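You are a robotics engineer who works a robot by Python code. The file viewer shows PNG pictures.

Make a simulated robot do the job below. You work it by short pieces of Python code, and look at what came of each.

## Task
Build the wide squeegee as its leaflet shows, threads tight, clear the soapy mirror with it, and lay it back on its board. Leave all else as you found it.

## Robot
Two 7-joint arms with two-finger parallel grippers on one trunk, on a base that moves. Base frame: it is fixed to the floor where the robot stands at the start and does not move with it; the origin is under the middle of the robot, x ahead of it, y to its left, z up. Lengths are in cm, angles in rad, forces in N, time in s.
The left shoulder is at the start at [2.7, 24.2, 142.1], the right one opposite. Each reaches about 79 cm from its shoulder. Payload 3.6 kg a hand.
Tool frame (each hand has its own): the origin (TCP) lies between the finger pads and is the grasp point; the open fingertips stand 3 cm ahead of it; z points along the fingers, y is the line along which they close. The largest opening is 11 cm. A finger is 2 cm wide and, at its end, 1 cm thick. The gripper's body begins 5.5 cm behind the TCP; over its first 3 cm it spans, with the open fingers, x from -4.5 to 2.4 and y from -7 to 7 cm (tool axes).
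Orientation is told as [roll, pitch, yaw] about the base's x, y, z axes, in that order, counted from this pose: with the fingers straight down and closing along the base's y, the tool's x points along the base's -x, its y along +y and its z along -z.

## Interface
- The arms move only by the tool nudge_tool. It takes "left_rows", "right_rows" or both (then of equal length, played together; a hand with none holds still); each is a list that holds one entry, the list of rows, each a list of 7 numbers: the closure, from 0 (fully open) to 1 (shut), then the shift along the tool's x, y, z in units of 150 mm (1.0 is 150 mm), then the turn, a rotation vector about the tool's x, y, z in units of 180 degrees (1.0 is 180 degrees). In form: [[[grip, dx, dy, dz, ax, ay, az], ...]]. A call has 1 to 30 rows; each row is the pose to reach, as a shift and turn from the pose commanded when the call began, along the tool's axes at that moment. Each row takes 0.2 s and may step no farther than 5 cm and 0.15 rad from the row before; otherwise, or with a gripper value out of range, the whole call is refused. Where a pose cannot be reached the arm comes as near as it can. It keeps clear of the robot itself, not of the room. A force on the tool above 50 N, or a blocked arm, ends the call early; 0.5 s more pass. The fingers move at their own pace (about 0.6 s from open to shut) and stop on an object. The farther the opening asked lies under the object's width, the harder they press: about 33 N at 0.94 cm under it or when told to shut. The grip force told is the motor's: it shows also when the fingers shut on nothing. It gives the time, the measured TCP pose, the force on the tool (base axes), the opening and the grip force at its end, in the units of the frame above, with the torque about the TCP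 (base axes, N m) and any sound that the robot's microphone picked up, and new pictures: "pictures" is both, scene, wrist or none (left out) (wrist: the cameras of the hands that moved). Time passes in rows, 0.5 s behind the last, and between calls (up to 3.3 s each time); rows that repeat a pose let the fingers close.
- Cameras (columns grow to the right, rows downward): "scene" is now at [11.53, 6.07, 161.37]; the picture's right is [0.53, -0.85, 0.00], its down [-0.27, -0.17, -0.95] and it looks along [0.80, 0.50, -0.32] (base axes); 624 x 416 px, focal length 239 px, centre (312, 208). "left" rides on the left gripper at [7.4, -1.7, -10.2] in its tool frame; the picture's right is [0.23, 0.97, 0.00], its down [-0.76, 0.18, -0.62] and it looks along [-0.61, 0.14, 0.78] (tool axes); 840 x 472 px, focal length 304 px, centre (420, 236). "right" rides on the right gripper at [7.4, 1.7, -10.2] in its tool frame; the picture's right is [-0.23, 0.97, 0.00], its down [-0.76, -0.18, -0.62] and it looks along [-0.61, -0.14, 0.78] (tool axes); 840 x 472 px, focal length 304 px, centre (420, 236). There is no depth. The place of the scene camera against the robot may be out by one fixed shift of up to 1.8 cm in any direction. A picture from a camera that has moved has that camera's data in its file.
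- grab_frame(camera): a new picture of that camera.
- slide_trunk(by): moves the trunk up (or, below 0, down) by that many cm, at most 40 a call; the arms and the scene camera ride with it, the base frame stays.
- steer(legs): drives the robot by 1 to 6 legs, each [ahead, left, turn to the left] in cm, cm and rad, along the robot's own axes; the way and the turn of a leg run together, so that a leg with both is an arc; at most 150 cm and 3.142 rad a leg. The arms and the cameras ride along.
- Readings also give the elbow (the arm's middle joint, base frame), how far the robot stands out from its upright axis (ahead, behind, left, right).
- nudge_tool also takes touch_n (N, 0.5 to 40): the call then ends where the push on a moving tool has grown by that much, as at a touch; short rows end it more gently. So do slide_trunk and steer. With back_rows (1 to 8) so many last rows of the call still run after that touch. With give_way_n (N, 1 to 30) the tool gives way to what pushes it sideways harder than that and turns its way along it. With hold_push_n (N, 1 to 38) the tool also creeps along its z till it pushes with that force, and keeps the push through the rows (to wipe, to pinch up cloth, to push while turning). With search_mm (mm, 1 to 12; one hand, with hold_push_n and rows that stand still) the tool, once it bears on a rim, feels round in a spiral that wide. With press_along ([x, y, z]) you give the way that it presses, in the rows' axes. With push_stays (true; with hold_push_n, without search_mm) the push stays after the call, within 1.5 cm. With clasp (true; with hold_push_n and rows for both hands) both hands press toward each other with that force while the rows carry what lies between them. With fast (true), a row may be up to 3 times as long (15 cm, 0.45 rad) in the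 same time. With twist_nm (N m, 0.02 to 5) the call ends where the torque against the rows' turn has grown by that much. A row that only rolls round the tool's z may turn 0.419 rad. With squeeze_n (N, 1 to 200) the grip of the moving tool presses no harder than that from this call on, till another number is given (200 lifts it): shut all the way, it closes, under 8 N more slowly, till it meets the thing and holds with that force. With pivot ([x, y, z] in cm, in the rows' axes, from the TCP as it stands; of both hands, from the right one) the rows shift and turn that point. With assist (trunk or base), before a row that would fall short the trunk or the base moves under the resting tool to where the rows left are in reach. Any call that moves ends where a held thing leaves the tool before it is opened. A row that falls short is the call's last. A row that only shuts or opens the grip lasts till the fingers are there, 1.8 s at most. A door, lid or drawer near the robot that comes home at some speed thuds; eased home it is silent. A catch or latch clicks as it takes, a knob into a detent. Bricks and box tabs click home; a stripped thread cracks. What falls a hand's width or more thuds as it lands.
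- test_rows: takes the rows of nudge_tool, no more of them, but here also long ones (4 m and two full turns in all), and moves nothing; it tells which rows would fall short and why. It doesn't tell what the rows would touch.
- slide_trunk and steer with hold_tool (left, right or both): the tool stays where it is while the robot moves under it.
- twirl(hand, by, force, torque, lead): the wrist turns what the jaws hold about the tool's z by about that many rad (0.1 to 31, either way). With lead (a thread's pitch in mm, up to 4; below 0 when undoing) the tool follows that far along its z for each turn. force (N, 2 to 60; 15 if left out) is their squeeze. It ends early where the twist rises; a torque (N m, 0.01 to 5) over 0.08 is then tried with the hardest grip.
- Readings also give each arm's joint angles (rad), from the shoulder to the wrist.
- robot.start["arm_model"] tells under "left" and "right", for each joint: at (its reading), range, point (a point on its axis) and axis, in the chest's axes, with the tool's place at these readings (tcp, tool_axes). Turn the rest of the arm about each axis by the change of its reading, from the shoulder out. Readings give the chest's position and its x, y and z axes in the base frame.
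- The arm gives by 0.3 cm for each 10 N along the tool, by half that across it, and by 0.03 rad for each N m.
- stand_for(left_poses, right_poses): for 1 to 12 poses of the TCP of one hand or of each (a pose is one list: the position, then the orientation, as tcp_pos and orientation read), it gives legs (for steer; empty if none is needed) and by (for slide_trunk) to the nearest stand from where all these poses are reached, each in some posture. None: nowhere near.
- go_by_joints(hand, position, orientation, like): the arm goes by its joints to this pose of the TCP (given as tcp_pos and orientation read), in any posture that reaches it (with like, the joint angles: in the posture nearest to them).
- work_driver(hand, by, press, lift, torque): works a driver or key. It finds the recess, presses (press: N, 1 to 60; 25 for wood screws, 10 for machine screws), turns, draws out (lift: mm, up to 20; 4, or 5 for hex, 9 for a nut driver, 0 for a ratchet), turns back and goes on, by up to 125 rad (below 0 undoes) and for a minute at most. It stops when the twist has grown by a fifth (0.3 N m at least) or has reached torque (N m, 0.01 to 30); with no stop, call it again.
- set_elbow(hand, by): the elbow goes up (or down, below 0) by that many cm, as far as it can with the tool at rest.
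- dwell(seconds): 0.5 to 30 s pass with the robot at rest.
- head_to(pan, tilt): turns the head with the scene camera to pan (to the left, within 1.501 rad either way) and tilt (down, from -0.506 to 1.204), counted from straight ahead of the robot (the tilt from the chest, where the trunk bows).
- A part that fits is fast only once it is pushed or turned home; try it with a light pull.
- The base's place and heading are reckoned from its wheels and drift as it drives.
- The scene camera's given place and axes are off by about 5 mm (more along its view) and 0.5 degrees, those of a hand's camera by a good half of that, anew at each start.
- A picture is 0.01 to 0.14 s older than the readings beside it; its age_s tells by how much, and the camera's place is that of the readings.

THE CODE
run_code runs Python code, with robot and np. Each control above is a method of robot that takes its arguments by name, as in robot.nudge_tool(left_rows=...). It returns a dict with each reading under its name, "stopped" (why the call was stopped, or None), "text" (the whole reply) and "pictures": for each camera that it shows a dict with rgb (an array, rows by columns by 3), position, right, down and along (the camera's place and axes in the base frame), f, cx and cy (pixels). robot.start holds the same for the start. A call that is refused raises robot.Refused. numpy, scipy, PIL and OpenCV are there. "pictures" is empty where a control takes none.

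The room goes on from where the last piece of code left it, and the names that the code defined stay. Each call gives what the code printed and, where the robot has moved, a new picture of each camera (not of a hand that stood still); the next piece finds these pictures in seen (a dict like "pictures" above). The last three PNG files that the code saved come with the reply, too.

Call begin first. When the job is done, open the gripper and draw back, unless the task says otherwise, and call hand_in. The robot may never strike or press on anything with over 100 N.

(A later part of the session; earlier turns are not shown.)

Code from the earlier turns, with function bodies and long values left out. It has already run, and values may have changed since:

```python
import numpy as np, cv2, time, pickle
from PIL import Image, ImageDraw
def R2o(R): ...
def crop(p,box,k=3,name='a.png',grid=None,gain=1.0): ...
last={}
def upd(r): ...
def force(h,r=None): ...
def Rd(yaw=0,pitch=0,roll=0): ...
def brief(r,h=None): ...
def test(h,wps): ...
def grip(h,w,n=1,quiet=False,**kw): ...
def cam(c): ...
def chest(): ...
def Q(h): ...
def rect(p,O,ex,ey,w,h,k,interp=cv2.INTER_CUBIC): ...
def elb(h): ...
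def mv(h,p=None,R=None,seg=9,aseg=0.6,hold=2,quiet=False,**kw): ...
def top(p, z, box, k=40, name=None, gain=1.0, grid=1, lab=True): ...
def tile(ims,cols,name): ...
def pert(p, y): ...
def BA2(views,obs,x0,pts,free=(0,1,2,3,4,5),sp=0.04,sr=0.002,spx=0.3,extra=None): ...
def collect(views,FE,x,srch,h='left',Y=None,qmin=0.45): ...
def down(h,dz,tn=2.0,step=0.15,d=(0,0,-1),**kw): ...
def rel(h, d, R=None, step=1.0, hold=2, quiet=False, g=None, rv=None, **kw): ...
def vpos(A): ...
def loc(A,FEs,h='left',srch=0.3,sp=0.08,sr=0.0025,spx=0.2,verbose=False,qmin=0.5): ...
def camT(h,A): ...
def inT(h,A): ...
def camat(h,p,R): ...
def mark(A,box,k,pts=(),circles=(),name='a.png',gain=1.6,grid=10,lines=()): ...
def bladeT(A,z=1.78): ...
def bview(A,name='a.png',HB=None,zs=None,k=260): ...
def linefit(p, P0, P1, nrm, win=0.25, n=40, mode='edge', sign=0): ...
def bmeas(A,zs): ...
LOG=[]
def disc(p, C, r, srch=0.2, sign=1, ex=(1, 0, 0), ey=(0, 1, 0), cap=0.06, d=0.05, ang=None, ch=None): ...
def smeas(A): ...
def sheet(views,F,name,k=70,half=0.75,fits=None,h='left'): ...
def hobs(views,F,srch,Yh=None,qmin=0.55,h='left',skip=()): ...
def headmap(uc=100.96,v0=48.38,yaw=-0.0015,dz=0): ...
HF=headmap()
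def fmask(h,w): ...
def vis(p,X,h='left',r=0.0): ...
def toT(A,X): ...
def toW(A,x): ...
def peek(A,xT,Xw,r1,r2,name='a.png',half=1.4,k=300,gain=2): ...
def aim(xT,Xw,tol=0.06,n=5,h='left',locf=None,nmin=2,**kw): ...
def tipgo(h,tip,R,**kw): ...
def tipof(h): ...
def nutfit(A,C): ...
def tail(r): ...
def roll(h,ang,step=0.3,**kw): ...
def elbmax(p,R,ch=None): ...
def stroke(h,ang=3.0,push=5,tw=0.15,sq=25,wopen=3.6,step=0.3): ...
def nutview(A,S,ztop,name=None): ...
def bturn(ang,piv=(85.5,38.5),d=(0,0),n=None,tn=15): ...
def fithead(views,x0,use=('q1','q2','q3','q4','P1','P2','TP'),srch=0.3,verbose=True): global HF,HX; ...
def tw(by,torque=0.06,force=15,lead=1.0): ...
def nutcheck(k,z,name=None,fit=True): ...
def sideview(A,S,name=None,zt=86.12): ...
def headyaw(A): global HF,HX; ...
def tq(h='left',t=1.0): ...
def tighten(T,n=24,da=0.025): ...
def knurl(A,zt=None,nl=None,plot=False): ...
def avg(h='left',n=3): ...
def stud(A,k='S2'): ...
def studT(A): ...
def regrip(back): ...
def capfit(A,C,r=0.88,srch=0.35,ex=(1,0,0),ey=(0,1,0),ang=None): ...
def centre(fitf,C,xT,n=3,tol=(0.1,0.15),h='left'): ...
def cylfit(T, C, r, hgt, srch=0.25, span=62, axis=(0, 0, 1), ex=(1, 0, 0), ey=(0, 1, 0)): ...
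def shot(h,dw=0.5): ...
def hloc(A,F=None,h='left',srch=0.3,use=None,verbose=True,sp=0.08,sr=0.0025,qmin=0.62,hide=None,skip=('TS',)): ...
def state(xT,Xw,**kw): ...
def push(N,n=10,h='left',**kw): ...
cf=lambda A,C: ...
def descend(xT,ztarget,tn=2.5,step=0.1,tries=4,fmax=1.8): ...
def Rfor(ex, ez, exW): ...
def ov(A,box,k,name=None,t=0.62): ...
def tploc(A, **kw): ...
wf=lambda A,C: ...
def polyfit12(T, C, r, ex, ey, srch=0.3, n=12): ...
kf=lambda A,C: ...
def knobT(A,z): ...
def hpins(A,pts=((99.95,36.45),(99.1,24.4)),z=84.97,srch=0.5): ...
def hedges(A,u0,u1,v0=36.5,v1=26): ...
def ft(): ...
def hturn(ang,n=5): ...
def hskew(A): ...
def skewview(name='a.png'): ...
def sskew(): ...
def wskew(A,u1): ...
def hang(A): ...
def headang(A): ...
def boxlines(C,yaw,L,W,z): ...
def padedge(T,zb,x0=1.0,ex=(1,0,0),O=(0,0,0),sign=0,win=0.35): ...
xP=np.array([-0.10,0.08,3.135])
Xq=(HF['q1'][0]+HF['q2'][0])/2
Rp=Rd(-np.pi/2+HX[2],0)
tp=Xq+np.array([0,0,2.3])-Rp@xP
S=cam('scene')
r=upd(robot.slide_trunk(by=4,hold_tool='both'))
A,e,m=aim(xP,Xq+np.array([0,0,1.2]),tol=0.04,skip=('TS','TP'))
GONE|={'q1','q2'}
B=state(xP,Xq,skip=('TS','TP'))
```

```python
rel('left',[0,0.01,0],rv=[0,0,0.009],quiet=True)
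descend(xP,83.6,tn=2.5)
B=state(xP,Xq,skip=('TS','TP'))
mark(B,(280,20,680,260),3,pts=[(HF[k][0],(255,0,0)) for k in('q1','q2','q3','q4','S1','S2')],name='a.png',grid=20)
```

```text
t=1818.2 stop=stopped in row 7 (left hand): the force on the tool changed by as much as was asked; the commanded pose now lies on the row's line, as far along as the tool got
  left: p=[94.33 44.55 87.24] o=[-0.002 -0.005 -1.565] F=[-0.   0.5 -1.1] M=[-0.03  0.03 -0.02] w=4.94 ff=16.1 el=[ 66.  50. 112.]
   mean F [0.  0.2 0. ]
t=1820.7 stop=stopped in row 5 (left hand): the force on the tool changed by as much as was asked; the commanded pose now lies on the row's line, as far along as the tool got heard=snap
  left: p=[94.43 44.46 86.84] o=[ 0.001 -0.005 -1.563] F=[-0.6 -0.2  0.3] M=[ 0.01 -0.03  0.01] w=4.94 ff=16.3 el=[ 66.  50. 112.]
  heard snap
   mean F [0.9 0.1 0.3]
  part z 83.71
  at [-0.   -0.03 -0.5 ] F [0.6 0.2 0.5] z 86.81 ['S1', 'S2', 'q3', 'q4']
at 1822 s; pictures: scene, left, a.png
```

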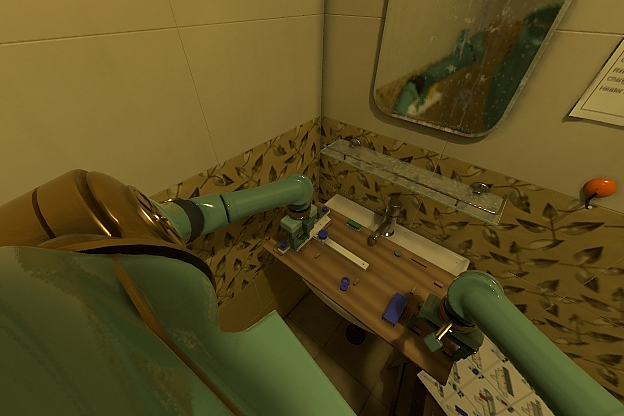

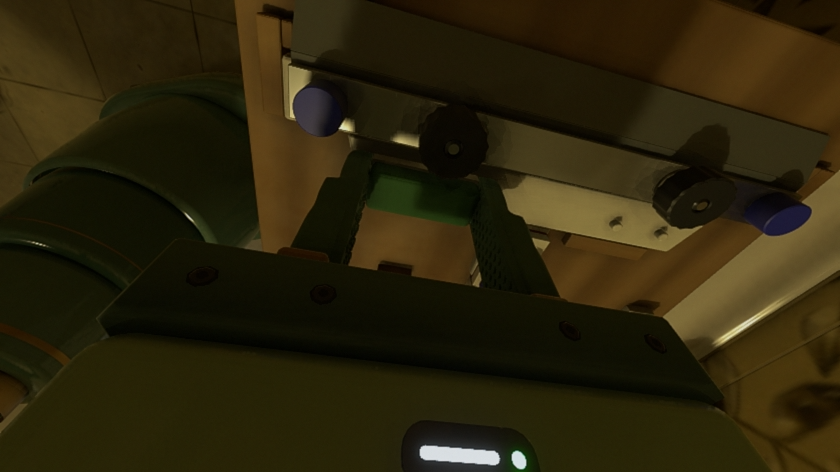

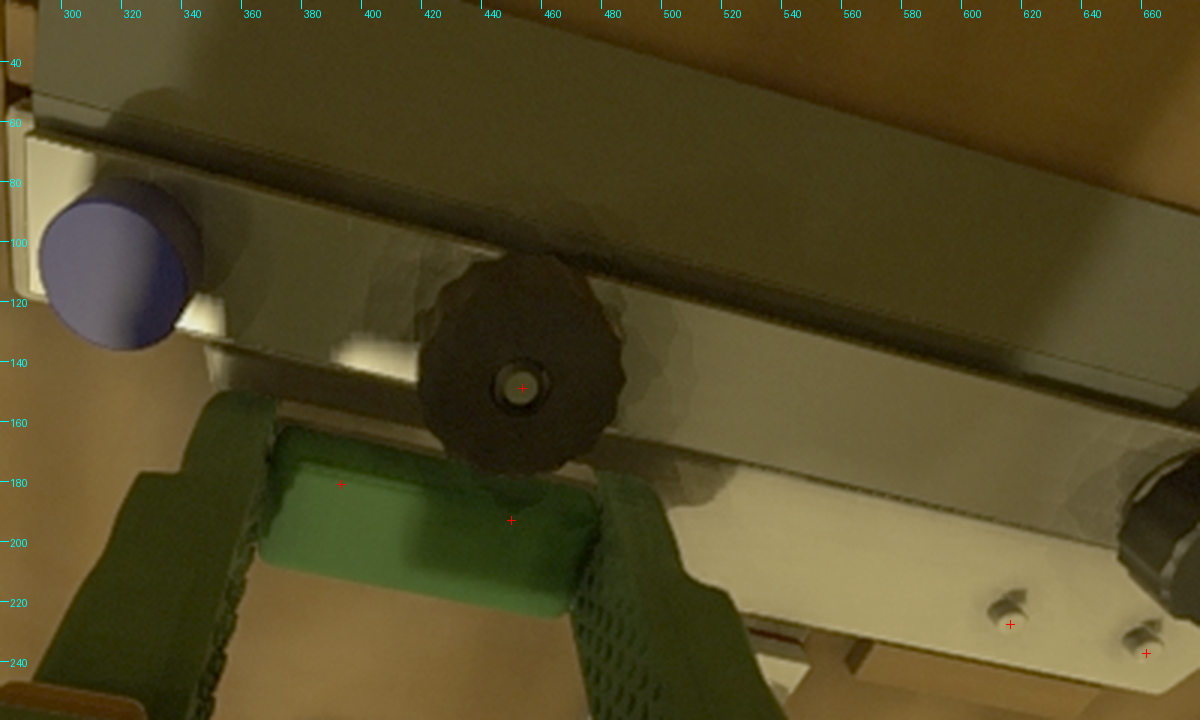

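```python
push(10,8)
B=state(xP,Xq,skip=('TS','TP'))
rel('left',[0,0,0.25],quiet=True)
grip('left',5.9,squeeze_n=200)
rel('left',[0,0,4.0])
A=shot('left'); B,ks=hloc(A,skip=('TS','TP'))
mark(B,(220,0,720,330),2.4,pts=[(HF[k][0],(255,0,0)) for k in('q1','q2','q3','q4','S1','S2')],name='a.png',grid=20)
```

```text
t=1824.0 stop=None
  left: p=[94.43 44.47 86.83] o=[ 0.001 -0.007 -1.563] F=[-2.  -1.4 10.9] M=[-0.03  0.02  0.03] w=4.94 ff=16.5 el=[ 66.  50. 112.]
  right: p=[92.68  1.3  86.1 ] o=[0.003 0.001 0.001] F=[1.  1.2 0. ] M=[ 0.04 -0.01  0.13] w=9.57 ff=33.1 el=[ 74. -20. 112.]
left joints allow a turn about the tool's z of: [2.094, -3.84]
  at [ 0.01 -0.03 -0.51] F [-1.4 -0.8 10.3] z 86.81 ['S1', 'S2', 'q3']
t=1826.1 stop=None
  left: p=[94.36 44.5  86.76] o=[ 0.    -0.004 -1.565] F=[ 0.8 -0.3 -0.3] M=[ 0.01 -0.    0.  ] w=5.94 ff=0.0 el=[ 66.  50. 111.]
t=1827.4 stop=None
  left: p=[94.41 44.56 90.66] o=[ 0.    -0.006 -1.565] F=[-0.7  0.1  0.2] M=[-0.04 -0.01 -0.02] w=5.94 ff=0.0 el=[ 66.  51. 113.]
   hloc [('S1', 0.2), ('S2', 0.1), ('q3', 0.2), ('q4', 1.0)] [-0.02 -0.01 -0.  ] [-0.8 -1.  -4.4]
at 1828 s; pictures: scene, left, a.png
```

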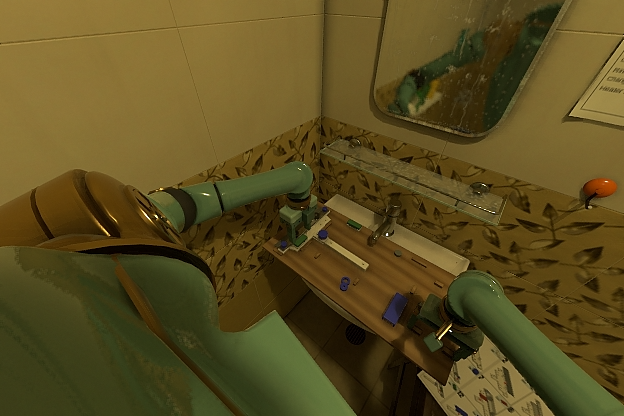

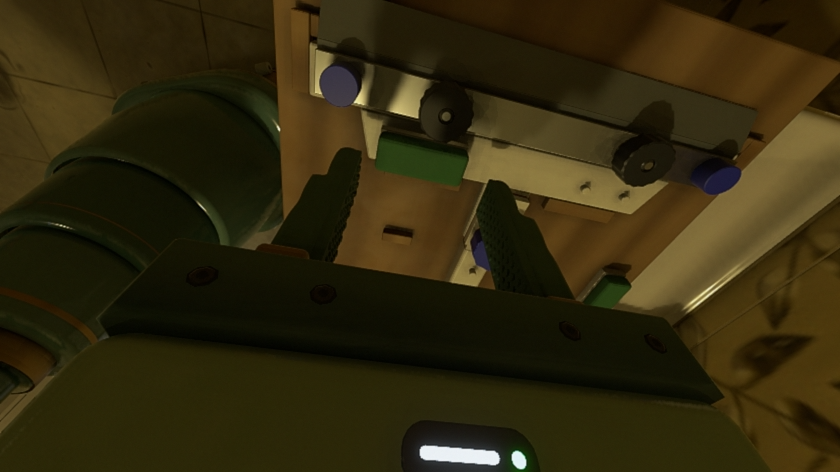

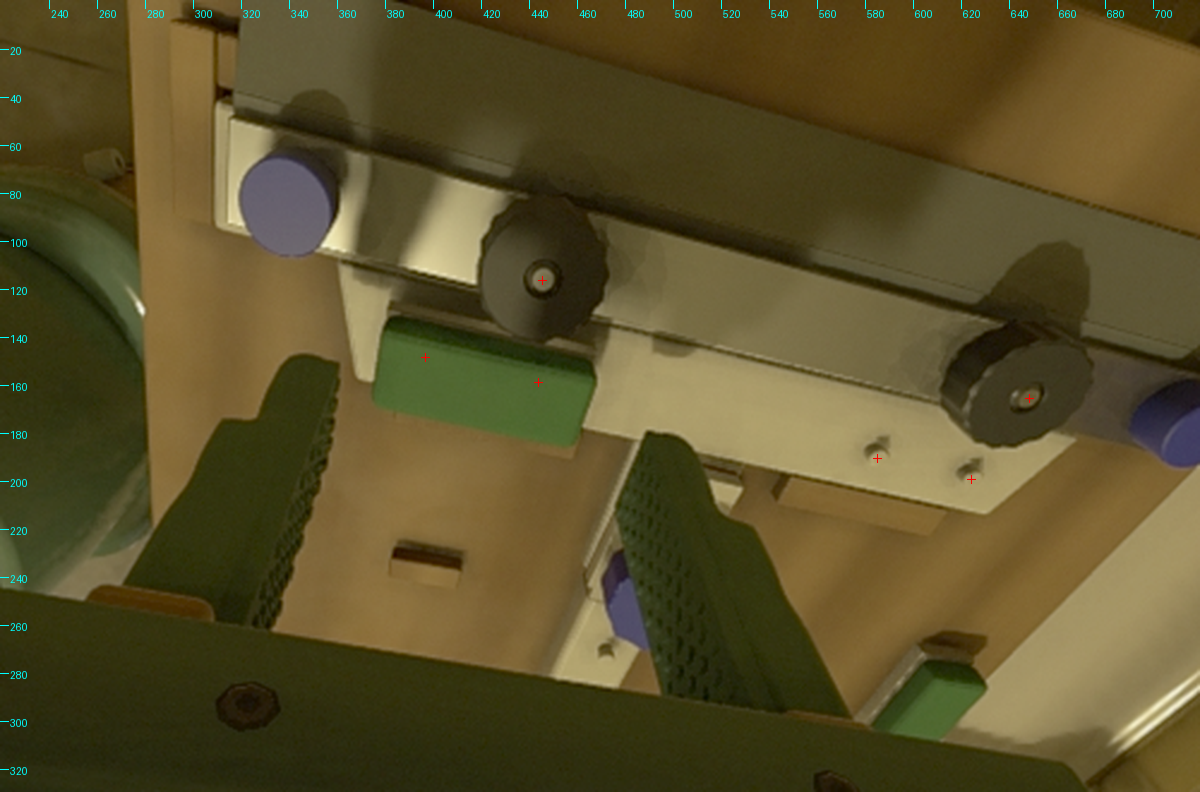

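```python
mv('left',[98,37,92.5],Rd(-np.pi/2,0),quiet=True)
r=upd(robot.slide_trunk(by=-4,hold_tool='both')); print(r['stopped'],chest()[0].round(1),elb('left').round(1))
Rq=Rd(0,-0.27)
test('left',[([103,36,92.5],Rq),([109,35.8,90],Rq),([111.1,35.6,86.2],Rq)])
mv('left',[103,36,92.5],Rq,quiet=True); print(elb('left').round(1),Q('left'))
grip('left',6.6,quiet=True)
mv('left',[108.8,35.8,90.5],Rq,seg=4); 
A=shot('left'); 
top(A,83.2,(107,116,31,40),90,'a.png',gain=1.6)
```

```text
elbow [ 66.  51. 113.] -> [ 66.  43. 106.] 
None [ 51.    3.8 127. ] [ 70.8  41.1 102.5]
every row is in reach
[ 70.5  38.8 101.1] [ 0.424  0.442  0.045  1.655  1.147 -2.157  0.888]
t=1837.9 stop=None
  left: p=[108.77  35.84  90.58] o=[ 0.001 -0.268  0.002] F=[0.  0.3 0. ] M=[-0.05 -0.04 -0.04] w=6.65 ff=0.0 el=[ 75.  37. 103.]
at 1838 s; pictures: scene, left, a.png
```

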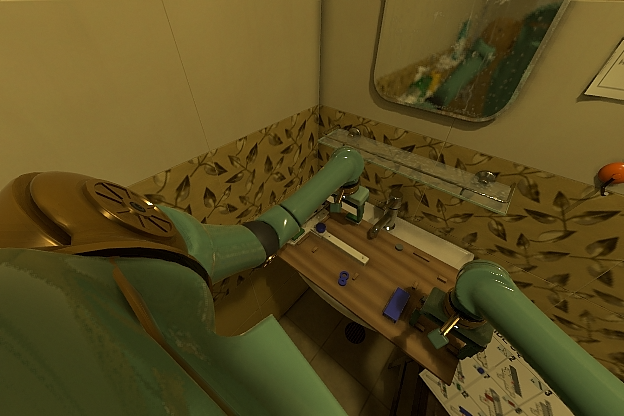

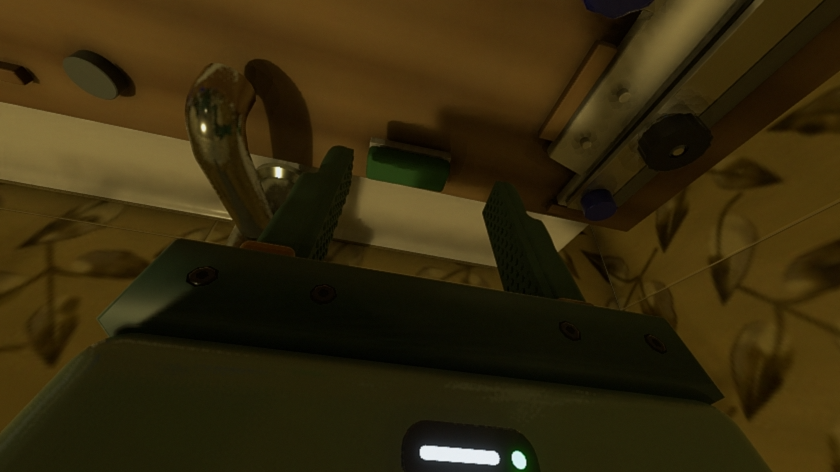

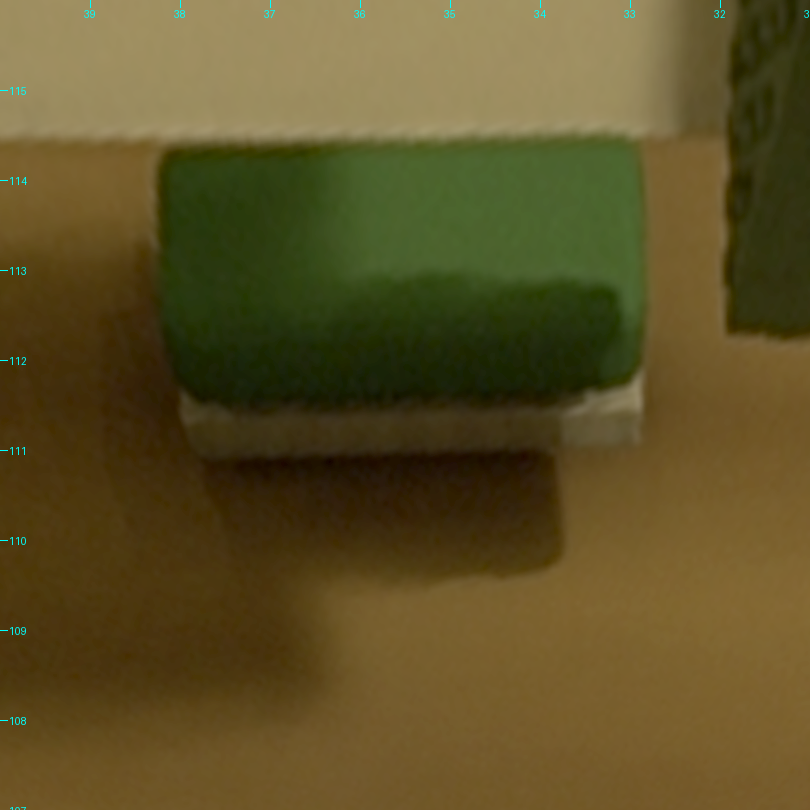

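```python
x,q=linefit(A,[111.2,33.3,82.9],[111.2,37.5,82.9],[1,0,0],win=0.3,sign=1); print(x,q)
yaw2=float(np.arctan2(x[0]-x[1],4.2)); print(yaw2)
Rq=Rd(yaw2,-0.27); C2=np.array([112.2+x.mean(),35.42,82.9])
tp=C2+np.array([0,0,0.4])-Rq@np.array([0,0,3.0]); print(tp)
mv('left',tp+np.array([0,0,2.2]),Rq,seg=3)
A=shot('left'); top(A,83.2,(107,116,31,40),90,'a.png',gain=1.6)
x,q=linefit(A,[111.2,33.3,82.9],[111.2,37.5,82.9],[1,0,0],win=0.3,sign=1); print(x,q)
```

```text
[ 0.057 -0.064] 0.8
0.028712901893165884
[111.397  35.397  86.191]
t=1839.7 stop=None
  left: p=[111.44  35.44  88.47] o=[-0.006 -0.274  0.031] F=[ 0.2  0.7 -0.6] M=[ 0.02 -0.03  0.02] w=6.65 ff=0.1 el=[ 77.  36. 105.]
[ 0.04  -0.107] 0.95
at 1840 s; pictures: scene, left, a.png
```

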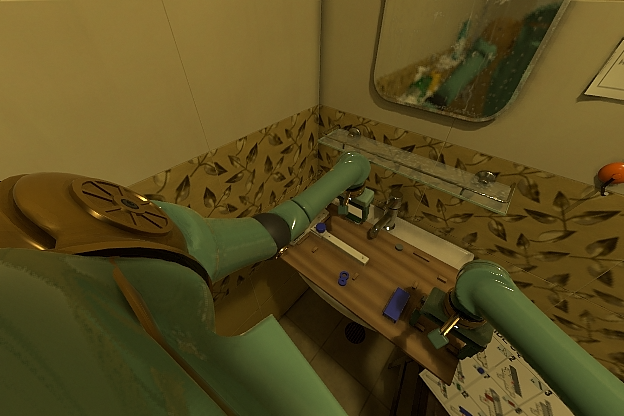

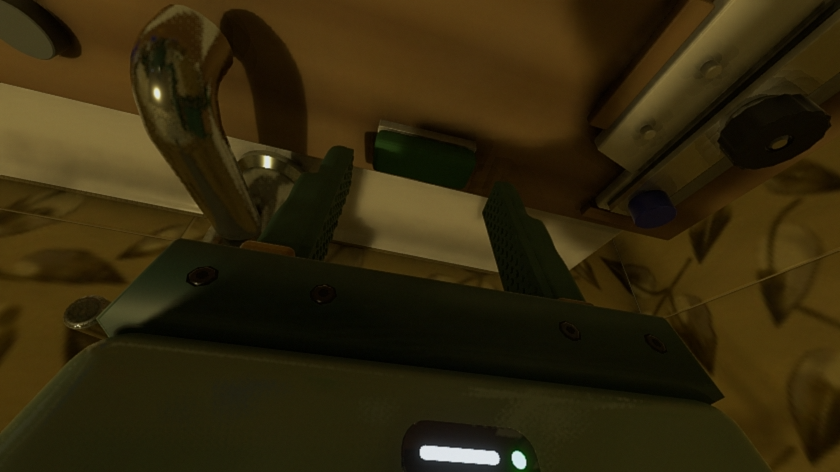

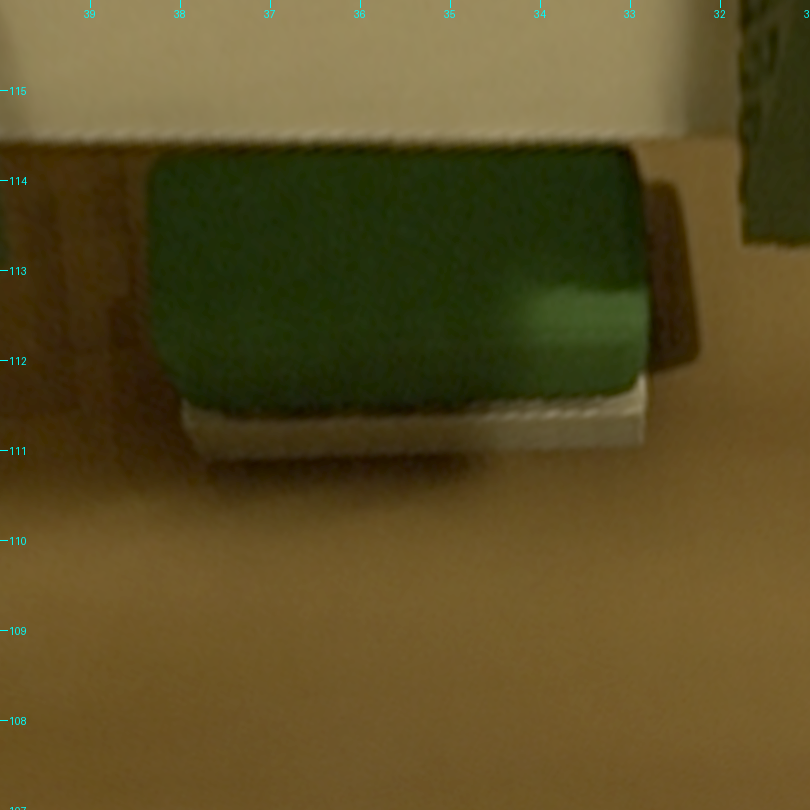

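```python
rel('left',[-0.05,-0.08,0],quiet=True)
r=down('left',2.0,tn=3,step=0.25)
r=down('left',0.6,tn=2.5,step=0.1)
rel('left',[0,0,0.12],quiet=True)
grip('left',0,n=8,squeeze_n=18)
Apick=shot('left'); print(Apick['tp'], R2o(Apick['tR']))
if 4.7<last['left_gripper_width']<5.2:
    rel('left',[0,0,2.5]); 
A=shot('left'); crop(A,(300,100,560,260),4,'a.png',gain=1.6)
```

```text
t=1842.9 stop=None
  left: p=[111.56  35.32  86.36] o=[-0.004 -0.274  0.031] F=[-0.3  0.  -0.2] M=[ 0.01 -0.04  0.  ] w=6.65 ff=0.1 el=[ 77.  36. 105.]
t=1844.6 stop=stopped in row 6 (left hand): the force on the tool changed by as much as was asked; the commanded pose now lies on the row's line, as far along as the tool got
  left: p=[111.54  35.25  86.05] o=[-0.004 -0.274  0.031] F=[-1.  -0.8  1.4] M=[0.06 0.03 0.01] w=6.65 ff=0.1 el=[ 78.  36. 104.]
t=1847.8 stop=None
  left: p=[111.44  35.16  86.12] o=[-0.006 -0.274  0.031] F=[-0.3 -0.2  1.4] M=[ 0.01 -0.05  0.01] w=4.96 ff=16.1 el=[ 77.  36. 105.]
[111.419  35.26   86.126] [-0.005 -0.274  0.031]
t=1849.4 stop=None
  left: p=[111.65  35.33  88.77] o=[-0.006 -0.272  0.031] F=[0.4 0.4 0.6] M=[-0.01 -0.04  0.02] w=4.96 ff=15.5 el=[ 77.  36. 105.]
at 1850 s; pictures: scene, left, a.png
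```

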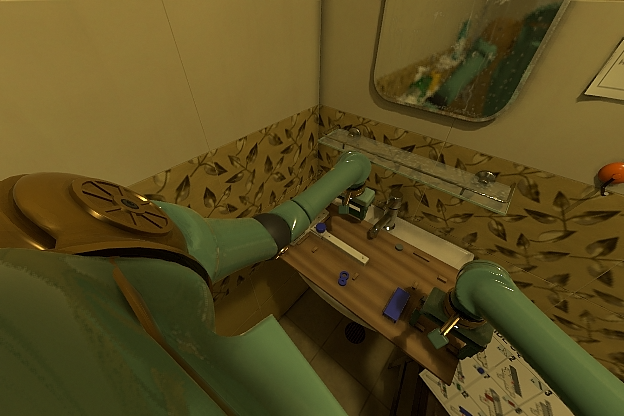

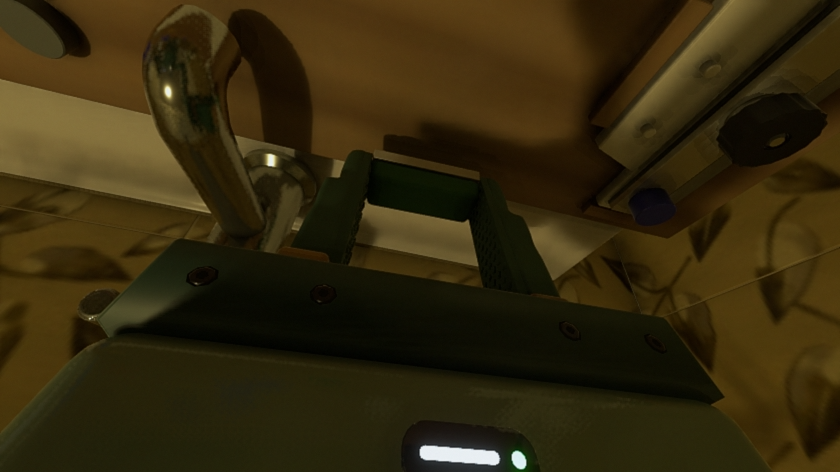

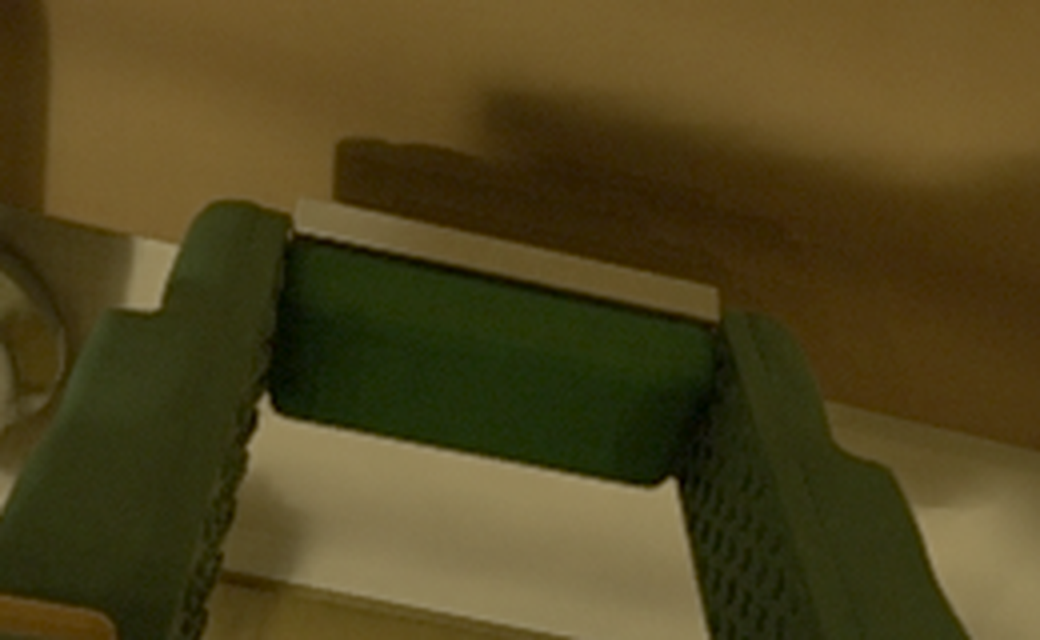

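```python
pitch2=R2o(Apick['tR'])[1]; roll2=R2o(Apick['tR'])[0]
mv('left',[104,34.5,90.5],None,quiet=True)
Rs=Rd(-np.pi/2,pitch2,roll2)
mv('left',[92.5,33.1,90.5],Rs,seg=6,aseg=0.5); print(elb('left').round(1))
mv('left',[92.5,33.1,86.7],Rs,quiet=True)
r=down('left',0.9,tn=2.5,step=0.1)
A=shot('left'); top(A,82.9,(88,97,28,37),90,'a.png',gain=1.6)
```

```text
t=1856.0 stop=None
  left: p=[92.56 33.13 90.58] o=[-0.009 -0.279 -1.57 ] F=[-0.1  0.  -0.3] M=[0.   0.01 0.03] w=4.96 ff=16.2 el=[ 65.  45. 102.]
[ 65.4  45.5 102.4]
t=1858.8 stop=stopped in row 7 (left hand): the force on the tool changed by as much as was asked; the commanded pose now lies on the row's line, as far along as the tool got
  left: p=[92.54 33.13 86.2 ] o=[-0.002 -0.273 -1.569] F=[0.5 0.  0.8] M=[-0.06  0.01  0.  ] w=4.96 ff=15.8 el=[ 64.  43. 101.]
at 1859 s; pictures: scene, left, a.png
```

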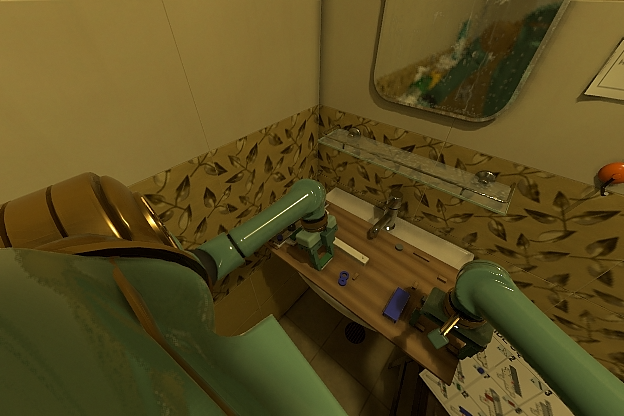

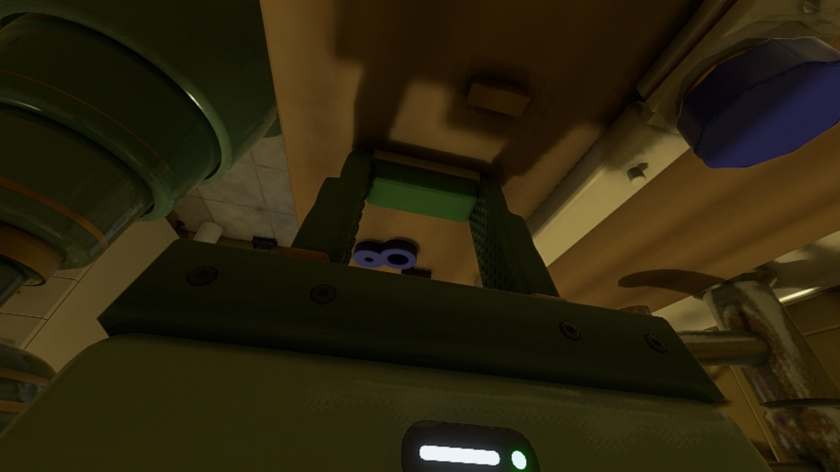

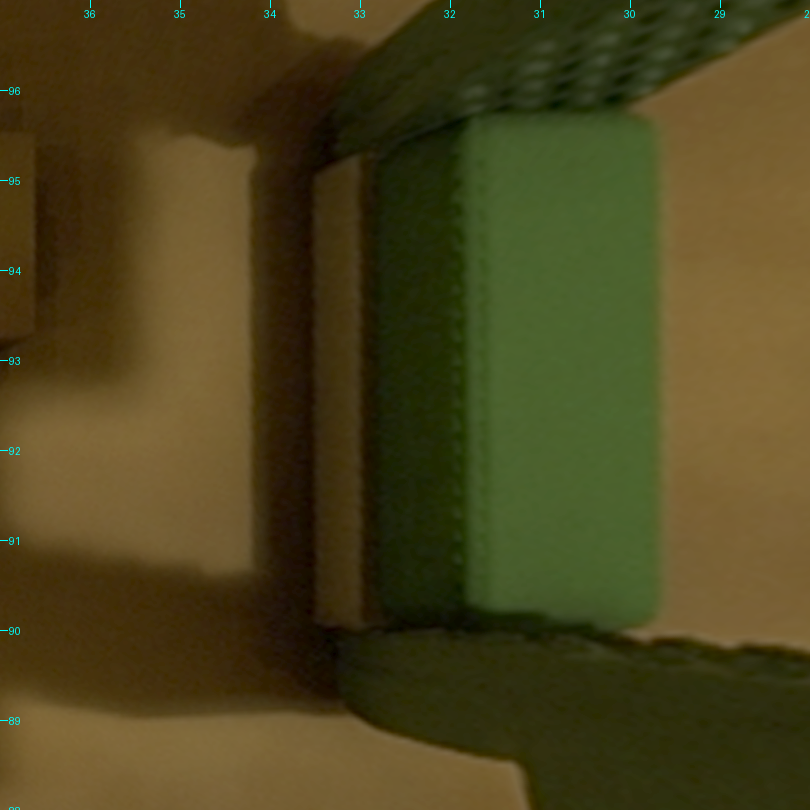

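```python
grip('left',6.3,squeeze_n=200,quiet=True)
rel('left',[0,0,1.0],quiet=True)
mv('left',[92.55,32.5,87.2],Rd(-np.pi/2,0),quiet=True)
A=shot('left')
x,q=linefit(A,[90.5,33.5,82.9],[94.6,33.5,82.9],[0,1,0],win=0.25,sign=-1); print(x,q,A['tp'],R2o(A['tR']))
top(A,82.9,(88,97,28,37),90,'a.png',gain=1.6)
```

```text
[-0.074 -0.052] 1.0 [92.498 32.439 87.156] [-0.003  0.002 -1.572]
at 1862 s; pictures: scene, left, a.png
```

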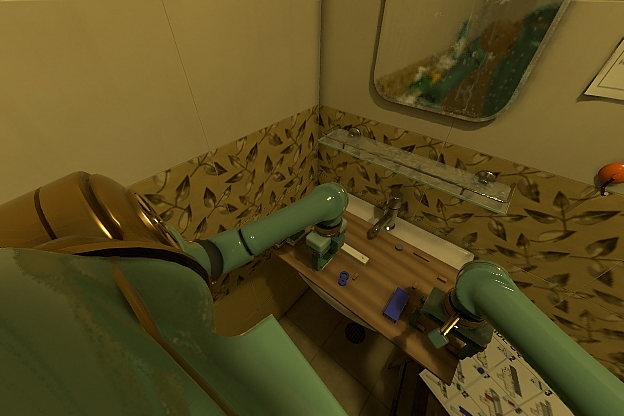

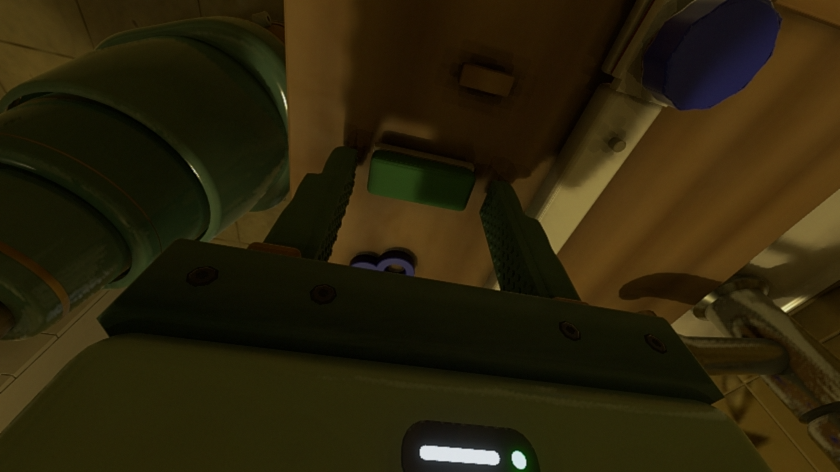

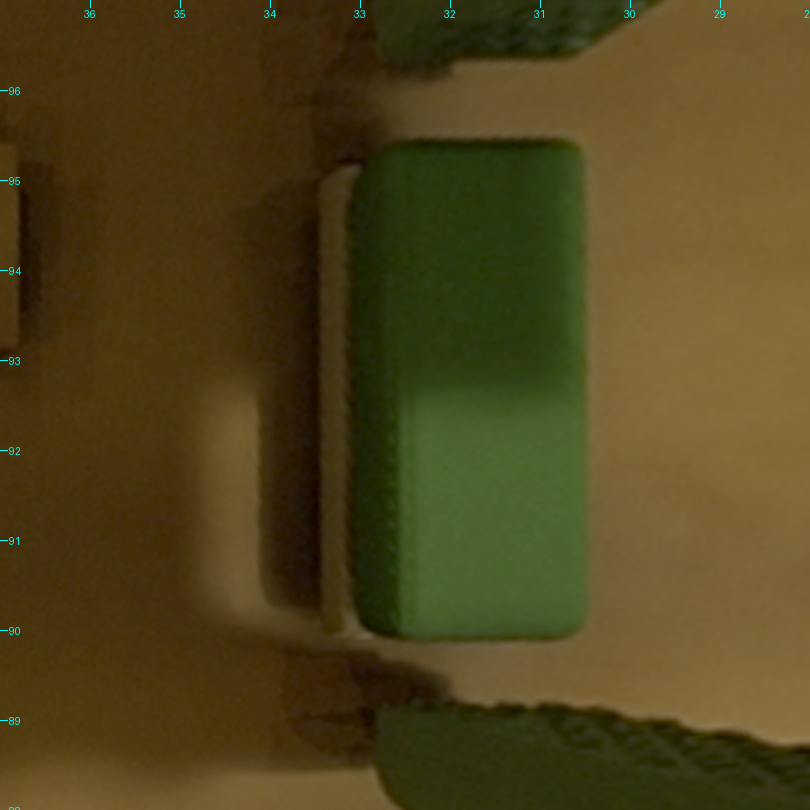

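```python
r=down('left',1.0,tn=3,step=0.25)
r=down('left',0.6,tn=2.5,step=0.1)
rel('left',[0,0,0.15],quiet=True)
grip('left',0,n=8,squeeze_n=18)
A=shot('left'); zb2=A['tp'][2]-82.9; print(A['tp'],R2o(A['tR']),zb2)
rel('left',[0,0,3.6],quiet=True)
A=shot('left'); T=inT('left',A)
print(padedge(T,zb2,x0=1.0,win=0.15,sign=0))
# pad 1 picture for comparison
P1v=[a for a in LOG if abs(a['t']-1807)<2.0][-1]; T1=inT('left',P1v); print(P1v['t'],padedge(T1,3.135,x0=0.9,win=0.15))
im1=Image.fromarray(np.clip(255*(rect(T1,(2,-3.5,3.135),(0,1,0),(-1,0,0),7,4.5,120)/255.)**0.55,0,255).astype(np.uint8))
im2=Image.fromarray(np.clip(255*(rect(T,(2,-3.5,zb2),(0,1,0),(-1,0,0),7,4.5,120)/255.)**0.55,0,255).astype(np.uint8))
for im in(im1,im2):
    d=ImageDraw.Draw(im)
    for xx in (1.0,0,-1,-2): d.line([(0,(2-xx)*120),(30,(2-xx)*120)],fill=(0,255,255)); d.line([(400,(2-xx)*120),(420,(2-xx)*120)],fill=(0,255,255))
tile([im1,im2],2,'a.png')
```

```text
t=1863.4 stop=None
  left: p=[92.54 32.42 86.14] o=[-0.003  0.002 -1.571] F=[ 1.  -0.2  0. ] M=[ 0.03 -0.   -0.01] w=6.35 ff=0.0 el=[ 66.  43. 101.]
t=1864.8 stop=stopped in row 4 (left hand): the force on the tool changed by as much as was asked; the commanded pose now lies on the row's line, as far along as the tool got
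  left: p=[92.65 32.52 85.91] o=[-0.001  0.002 -1.571] F=[-0.7  0.2  0.9] M=[-0.01 -0.01  0.01] w=6.32 ff=0.1 el=[ 66.  42. 101.]
t=1867.9 stop=None
  left: p=[92.68 32.44 85.98] o=[-0.003  0.002 -1.571] F=[-0.7 -0.4  0.8] M=[0.03 0.03 0.  ] w=4.95 ff=15.6 el=[ 66.  43. 101.]
[92.594 32.459 86.093] [-0.002  0.001 -1.572] 3.1930958953356594
(array([1.021, 1.045]), 1.0)
1807.0 (array([0.881, 0.891]), 1.0)
at 1870 s; pictures: scene, left, a.png
```

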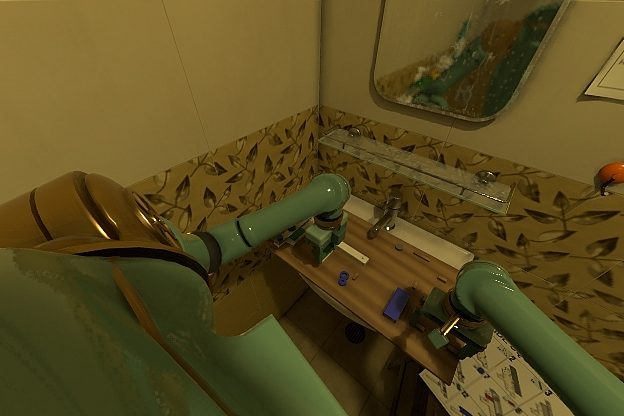

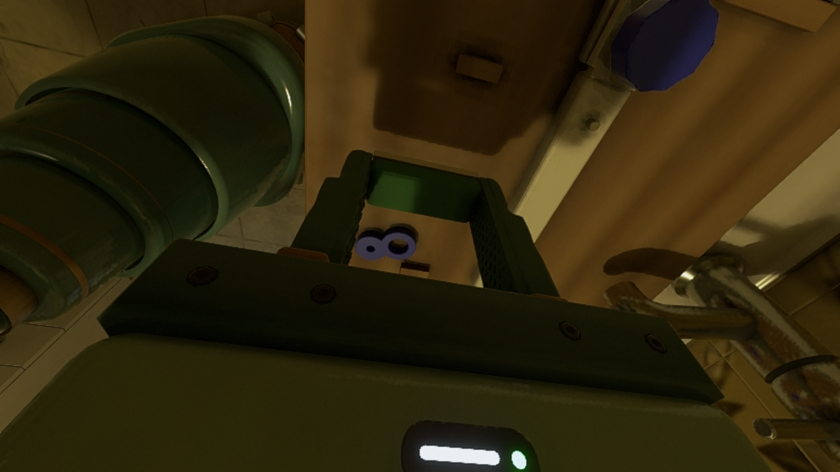

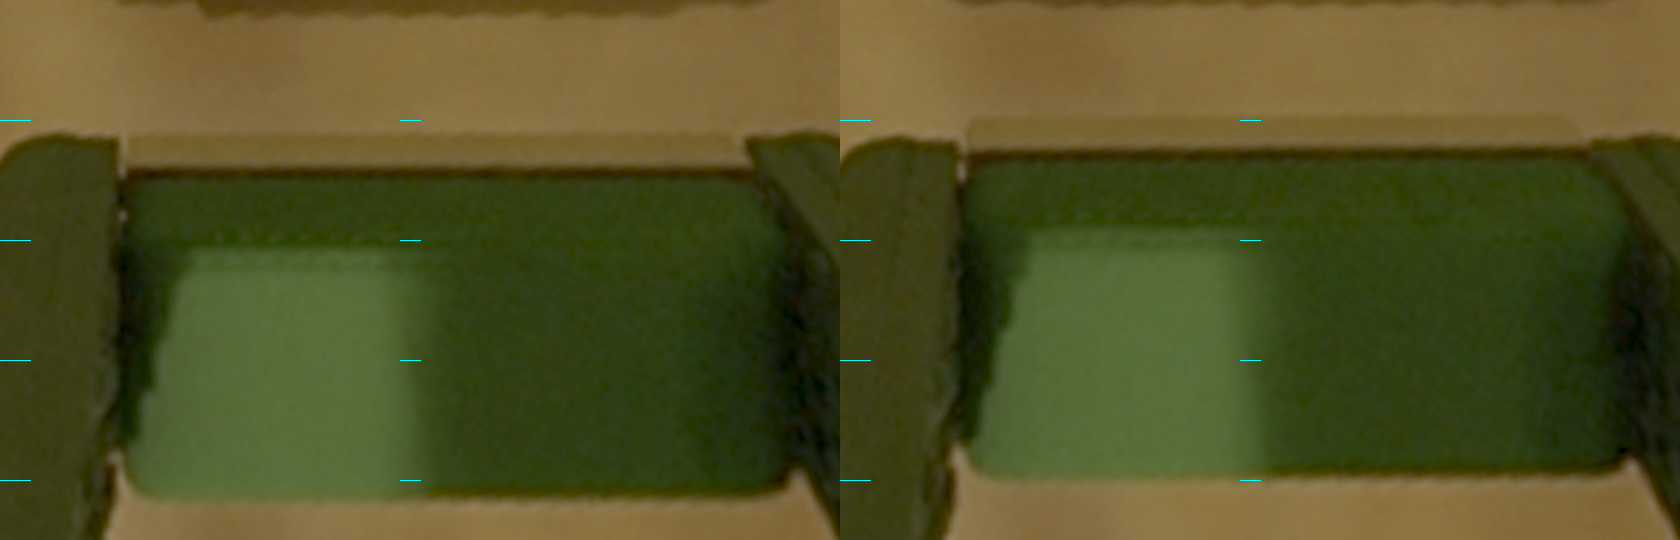

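```python
xP=np.array([0.045,0.08,3.16])
Xq=(HF['q3'][0]+HF['q4'][0])/2; print(Xq)
Rp=Rd(-np.pi/2+HX[2]+0.004,0)
tp=Xq+np.array([0,0,3.2])-Rp@xP; print(tp)
mv('left',[93,33,tp[2]],None,quiet=True)
mv('left',tp,Rp,seg=6); print('elbow',elb('left').round(1))
A=shot('left'); B,ks=hloc(A,skip=('TS','TP')); print(toW(B,xP)-Xq)
mark(B,(120,0,620,330),2.4,pts=[(HF[k][0],(255,0,0)) for k in('q1','q2','q3','q4','S1','S2')],name='a.png',grid=20)
```

```text
[106.289  44.436  84.16 ]
[106.209  44.39   90.52 ]
t=1873.8 stop=None
  left: p=[106.12  44.25  90.51] o=[ 0.001  0.003 -1.562] F=[ 0.6  0.5 -1.3] M=[0.03 0.01 0.04] w=4.95 ff=15.4 el=[ 77.  42. 108.]
elbow [ 77.2  41.9 108.1]
   hloc [('S1', 0.2), ('S2', 0.1), ('q3', 0.8), ('q4', 0.8)] [ 0.01  0.03 -0.07] [-0.1 -0.8 -1. ]
[-0.025 -0.114  3.065]
at 1874 s; pictures: scene, left, a.png
```

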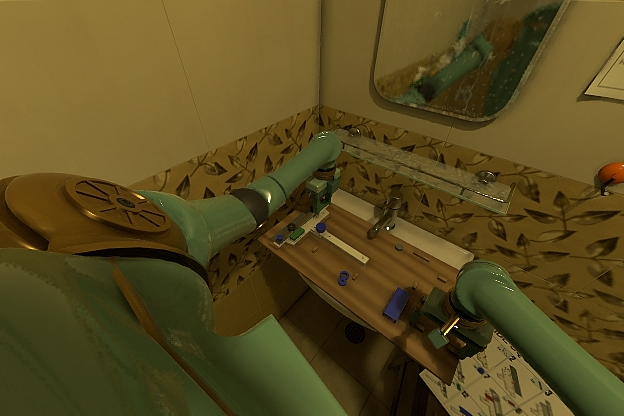

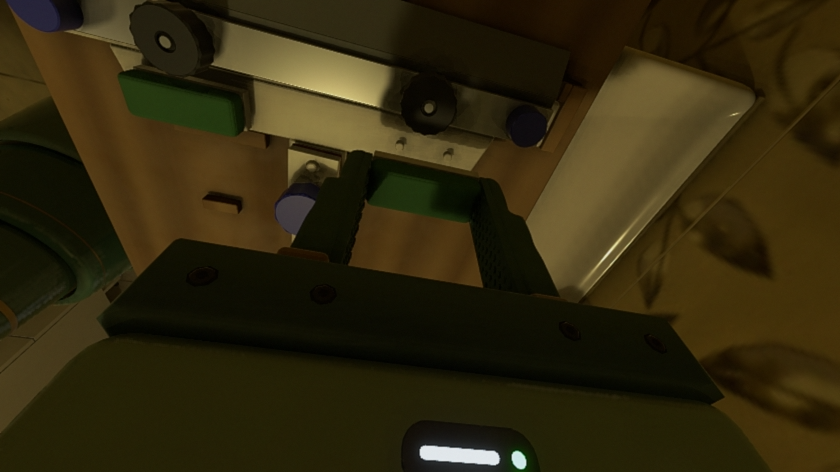

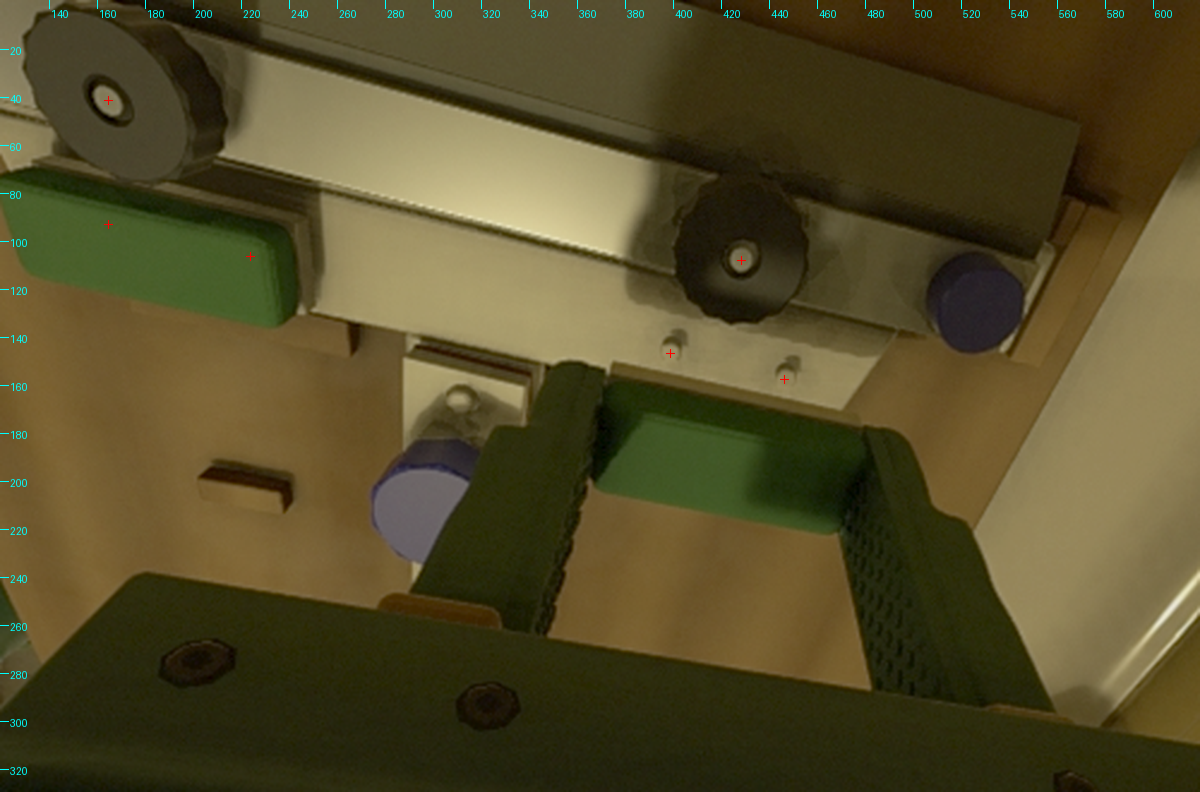

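```python
rel('left',[0,0.1,-1.0],quiet=True)
A,e,m=aim(xP,Xq+np.array([0,0,2.0]),tol=0.04,skip=('TS','TP'))
GONE|={'q3','q4'}
rel('left',[0,0,-1.65],quiet=True)
A,e,m=aim(xP,Xq+np.array([0,0,0.35]),tol=0.05,skip=('TS','TP'))
print('yaw err',R2o(A['tR'])[2]-(-np.pi/2+HX[2]))
if np.abs(e[:2]).max()<0.1:
    descend(xP,83.6,tn=2.5)
B=state(xP,Xq,skip=('TS','TP'))
mark(B,(230,20,630,260),3,pts=[(HF[k][0],(255,0,0)) for k in('q1','q2','q3','q4','S1','S2')],name='a.png',grid=20)
```

```text
hloc [('S1', 0.1), ('S2', 2.0), ('q3', 1.2), ('q4', 0.4)] [-0.    0.11 -0.  ] [ 2.4  2.8 -1.1]
  aim err [ 0.031 -0.055  0.013] mean [ 0.031 -0.055  0.013] o [-0.003  0.004 -1.565]
   hloc [('S1', 0.2), ('S2', 2.9), ('q3', 1.2), ('q4', 0.8)] [ 0.02  0.03 -0.1 ] [3.9 0.4 6.5]
  aim err [0.047 0.024 0.031] mean [0.024 0.012 0.016] o [-0.001  0.004 -1.556]
   hloc [('S1', 0.1), ('S2', 0.1)] [ 0.02  0.1  -0.08] [-0.1 -1.1 -2.2]
  aim err [-0.012  0.022 -0.08 ] mean [-0.012  0.022 -0.08 ] o [ 0.001  0.001 -1.566]
   hloc [('S1', 0.1), ('S2', 0.1)] [ 0.01  0.02 -0.05] [-0.1 -0.1  1. ]
  aim err [ 0.035 -0.029  0.02 ] mean [ 0.018 -0.015  0.01 ] o [ 0.     0.001 -1.563]
yaw err 0.00395834139579998
t=1882.1 stop=stopped in row 10 (left hand): the force on the tool changed by as much as was asked; the commanded pose now lies on the row's line, as far along as the tool got heard=snap
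  left: p=[106.21  44.35  86.73] o=[-0.001  0.001 -1.562] F=[0.  0.3 1.8] M=[-0.03  0.03 -0.01] w=4.95 ff=15.8 el=[ 77.  41. 108.]
  heard snap
   mean F [-0.2  0.4  1.4]
  part z 83.57
  at [ 0.01  0.   -0.43] F [-0.8  0.2  1.7] z 86.79 ['S1', 'S2']
at 1884 s; pictures: scene, left, a.png
```

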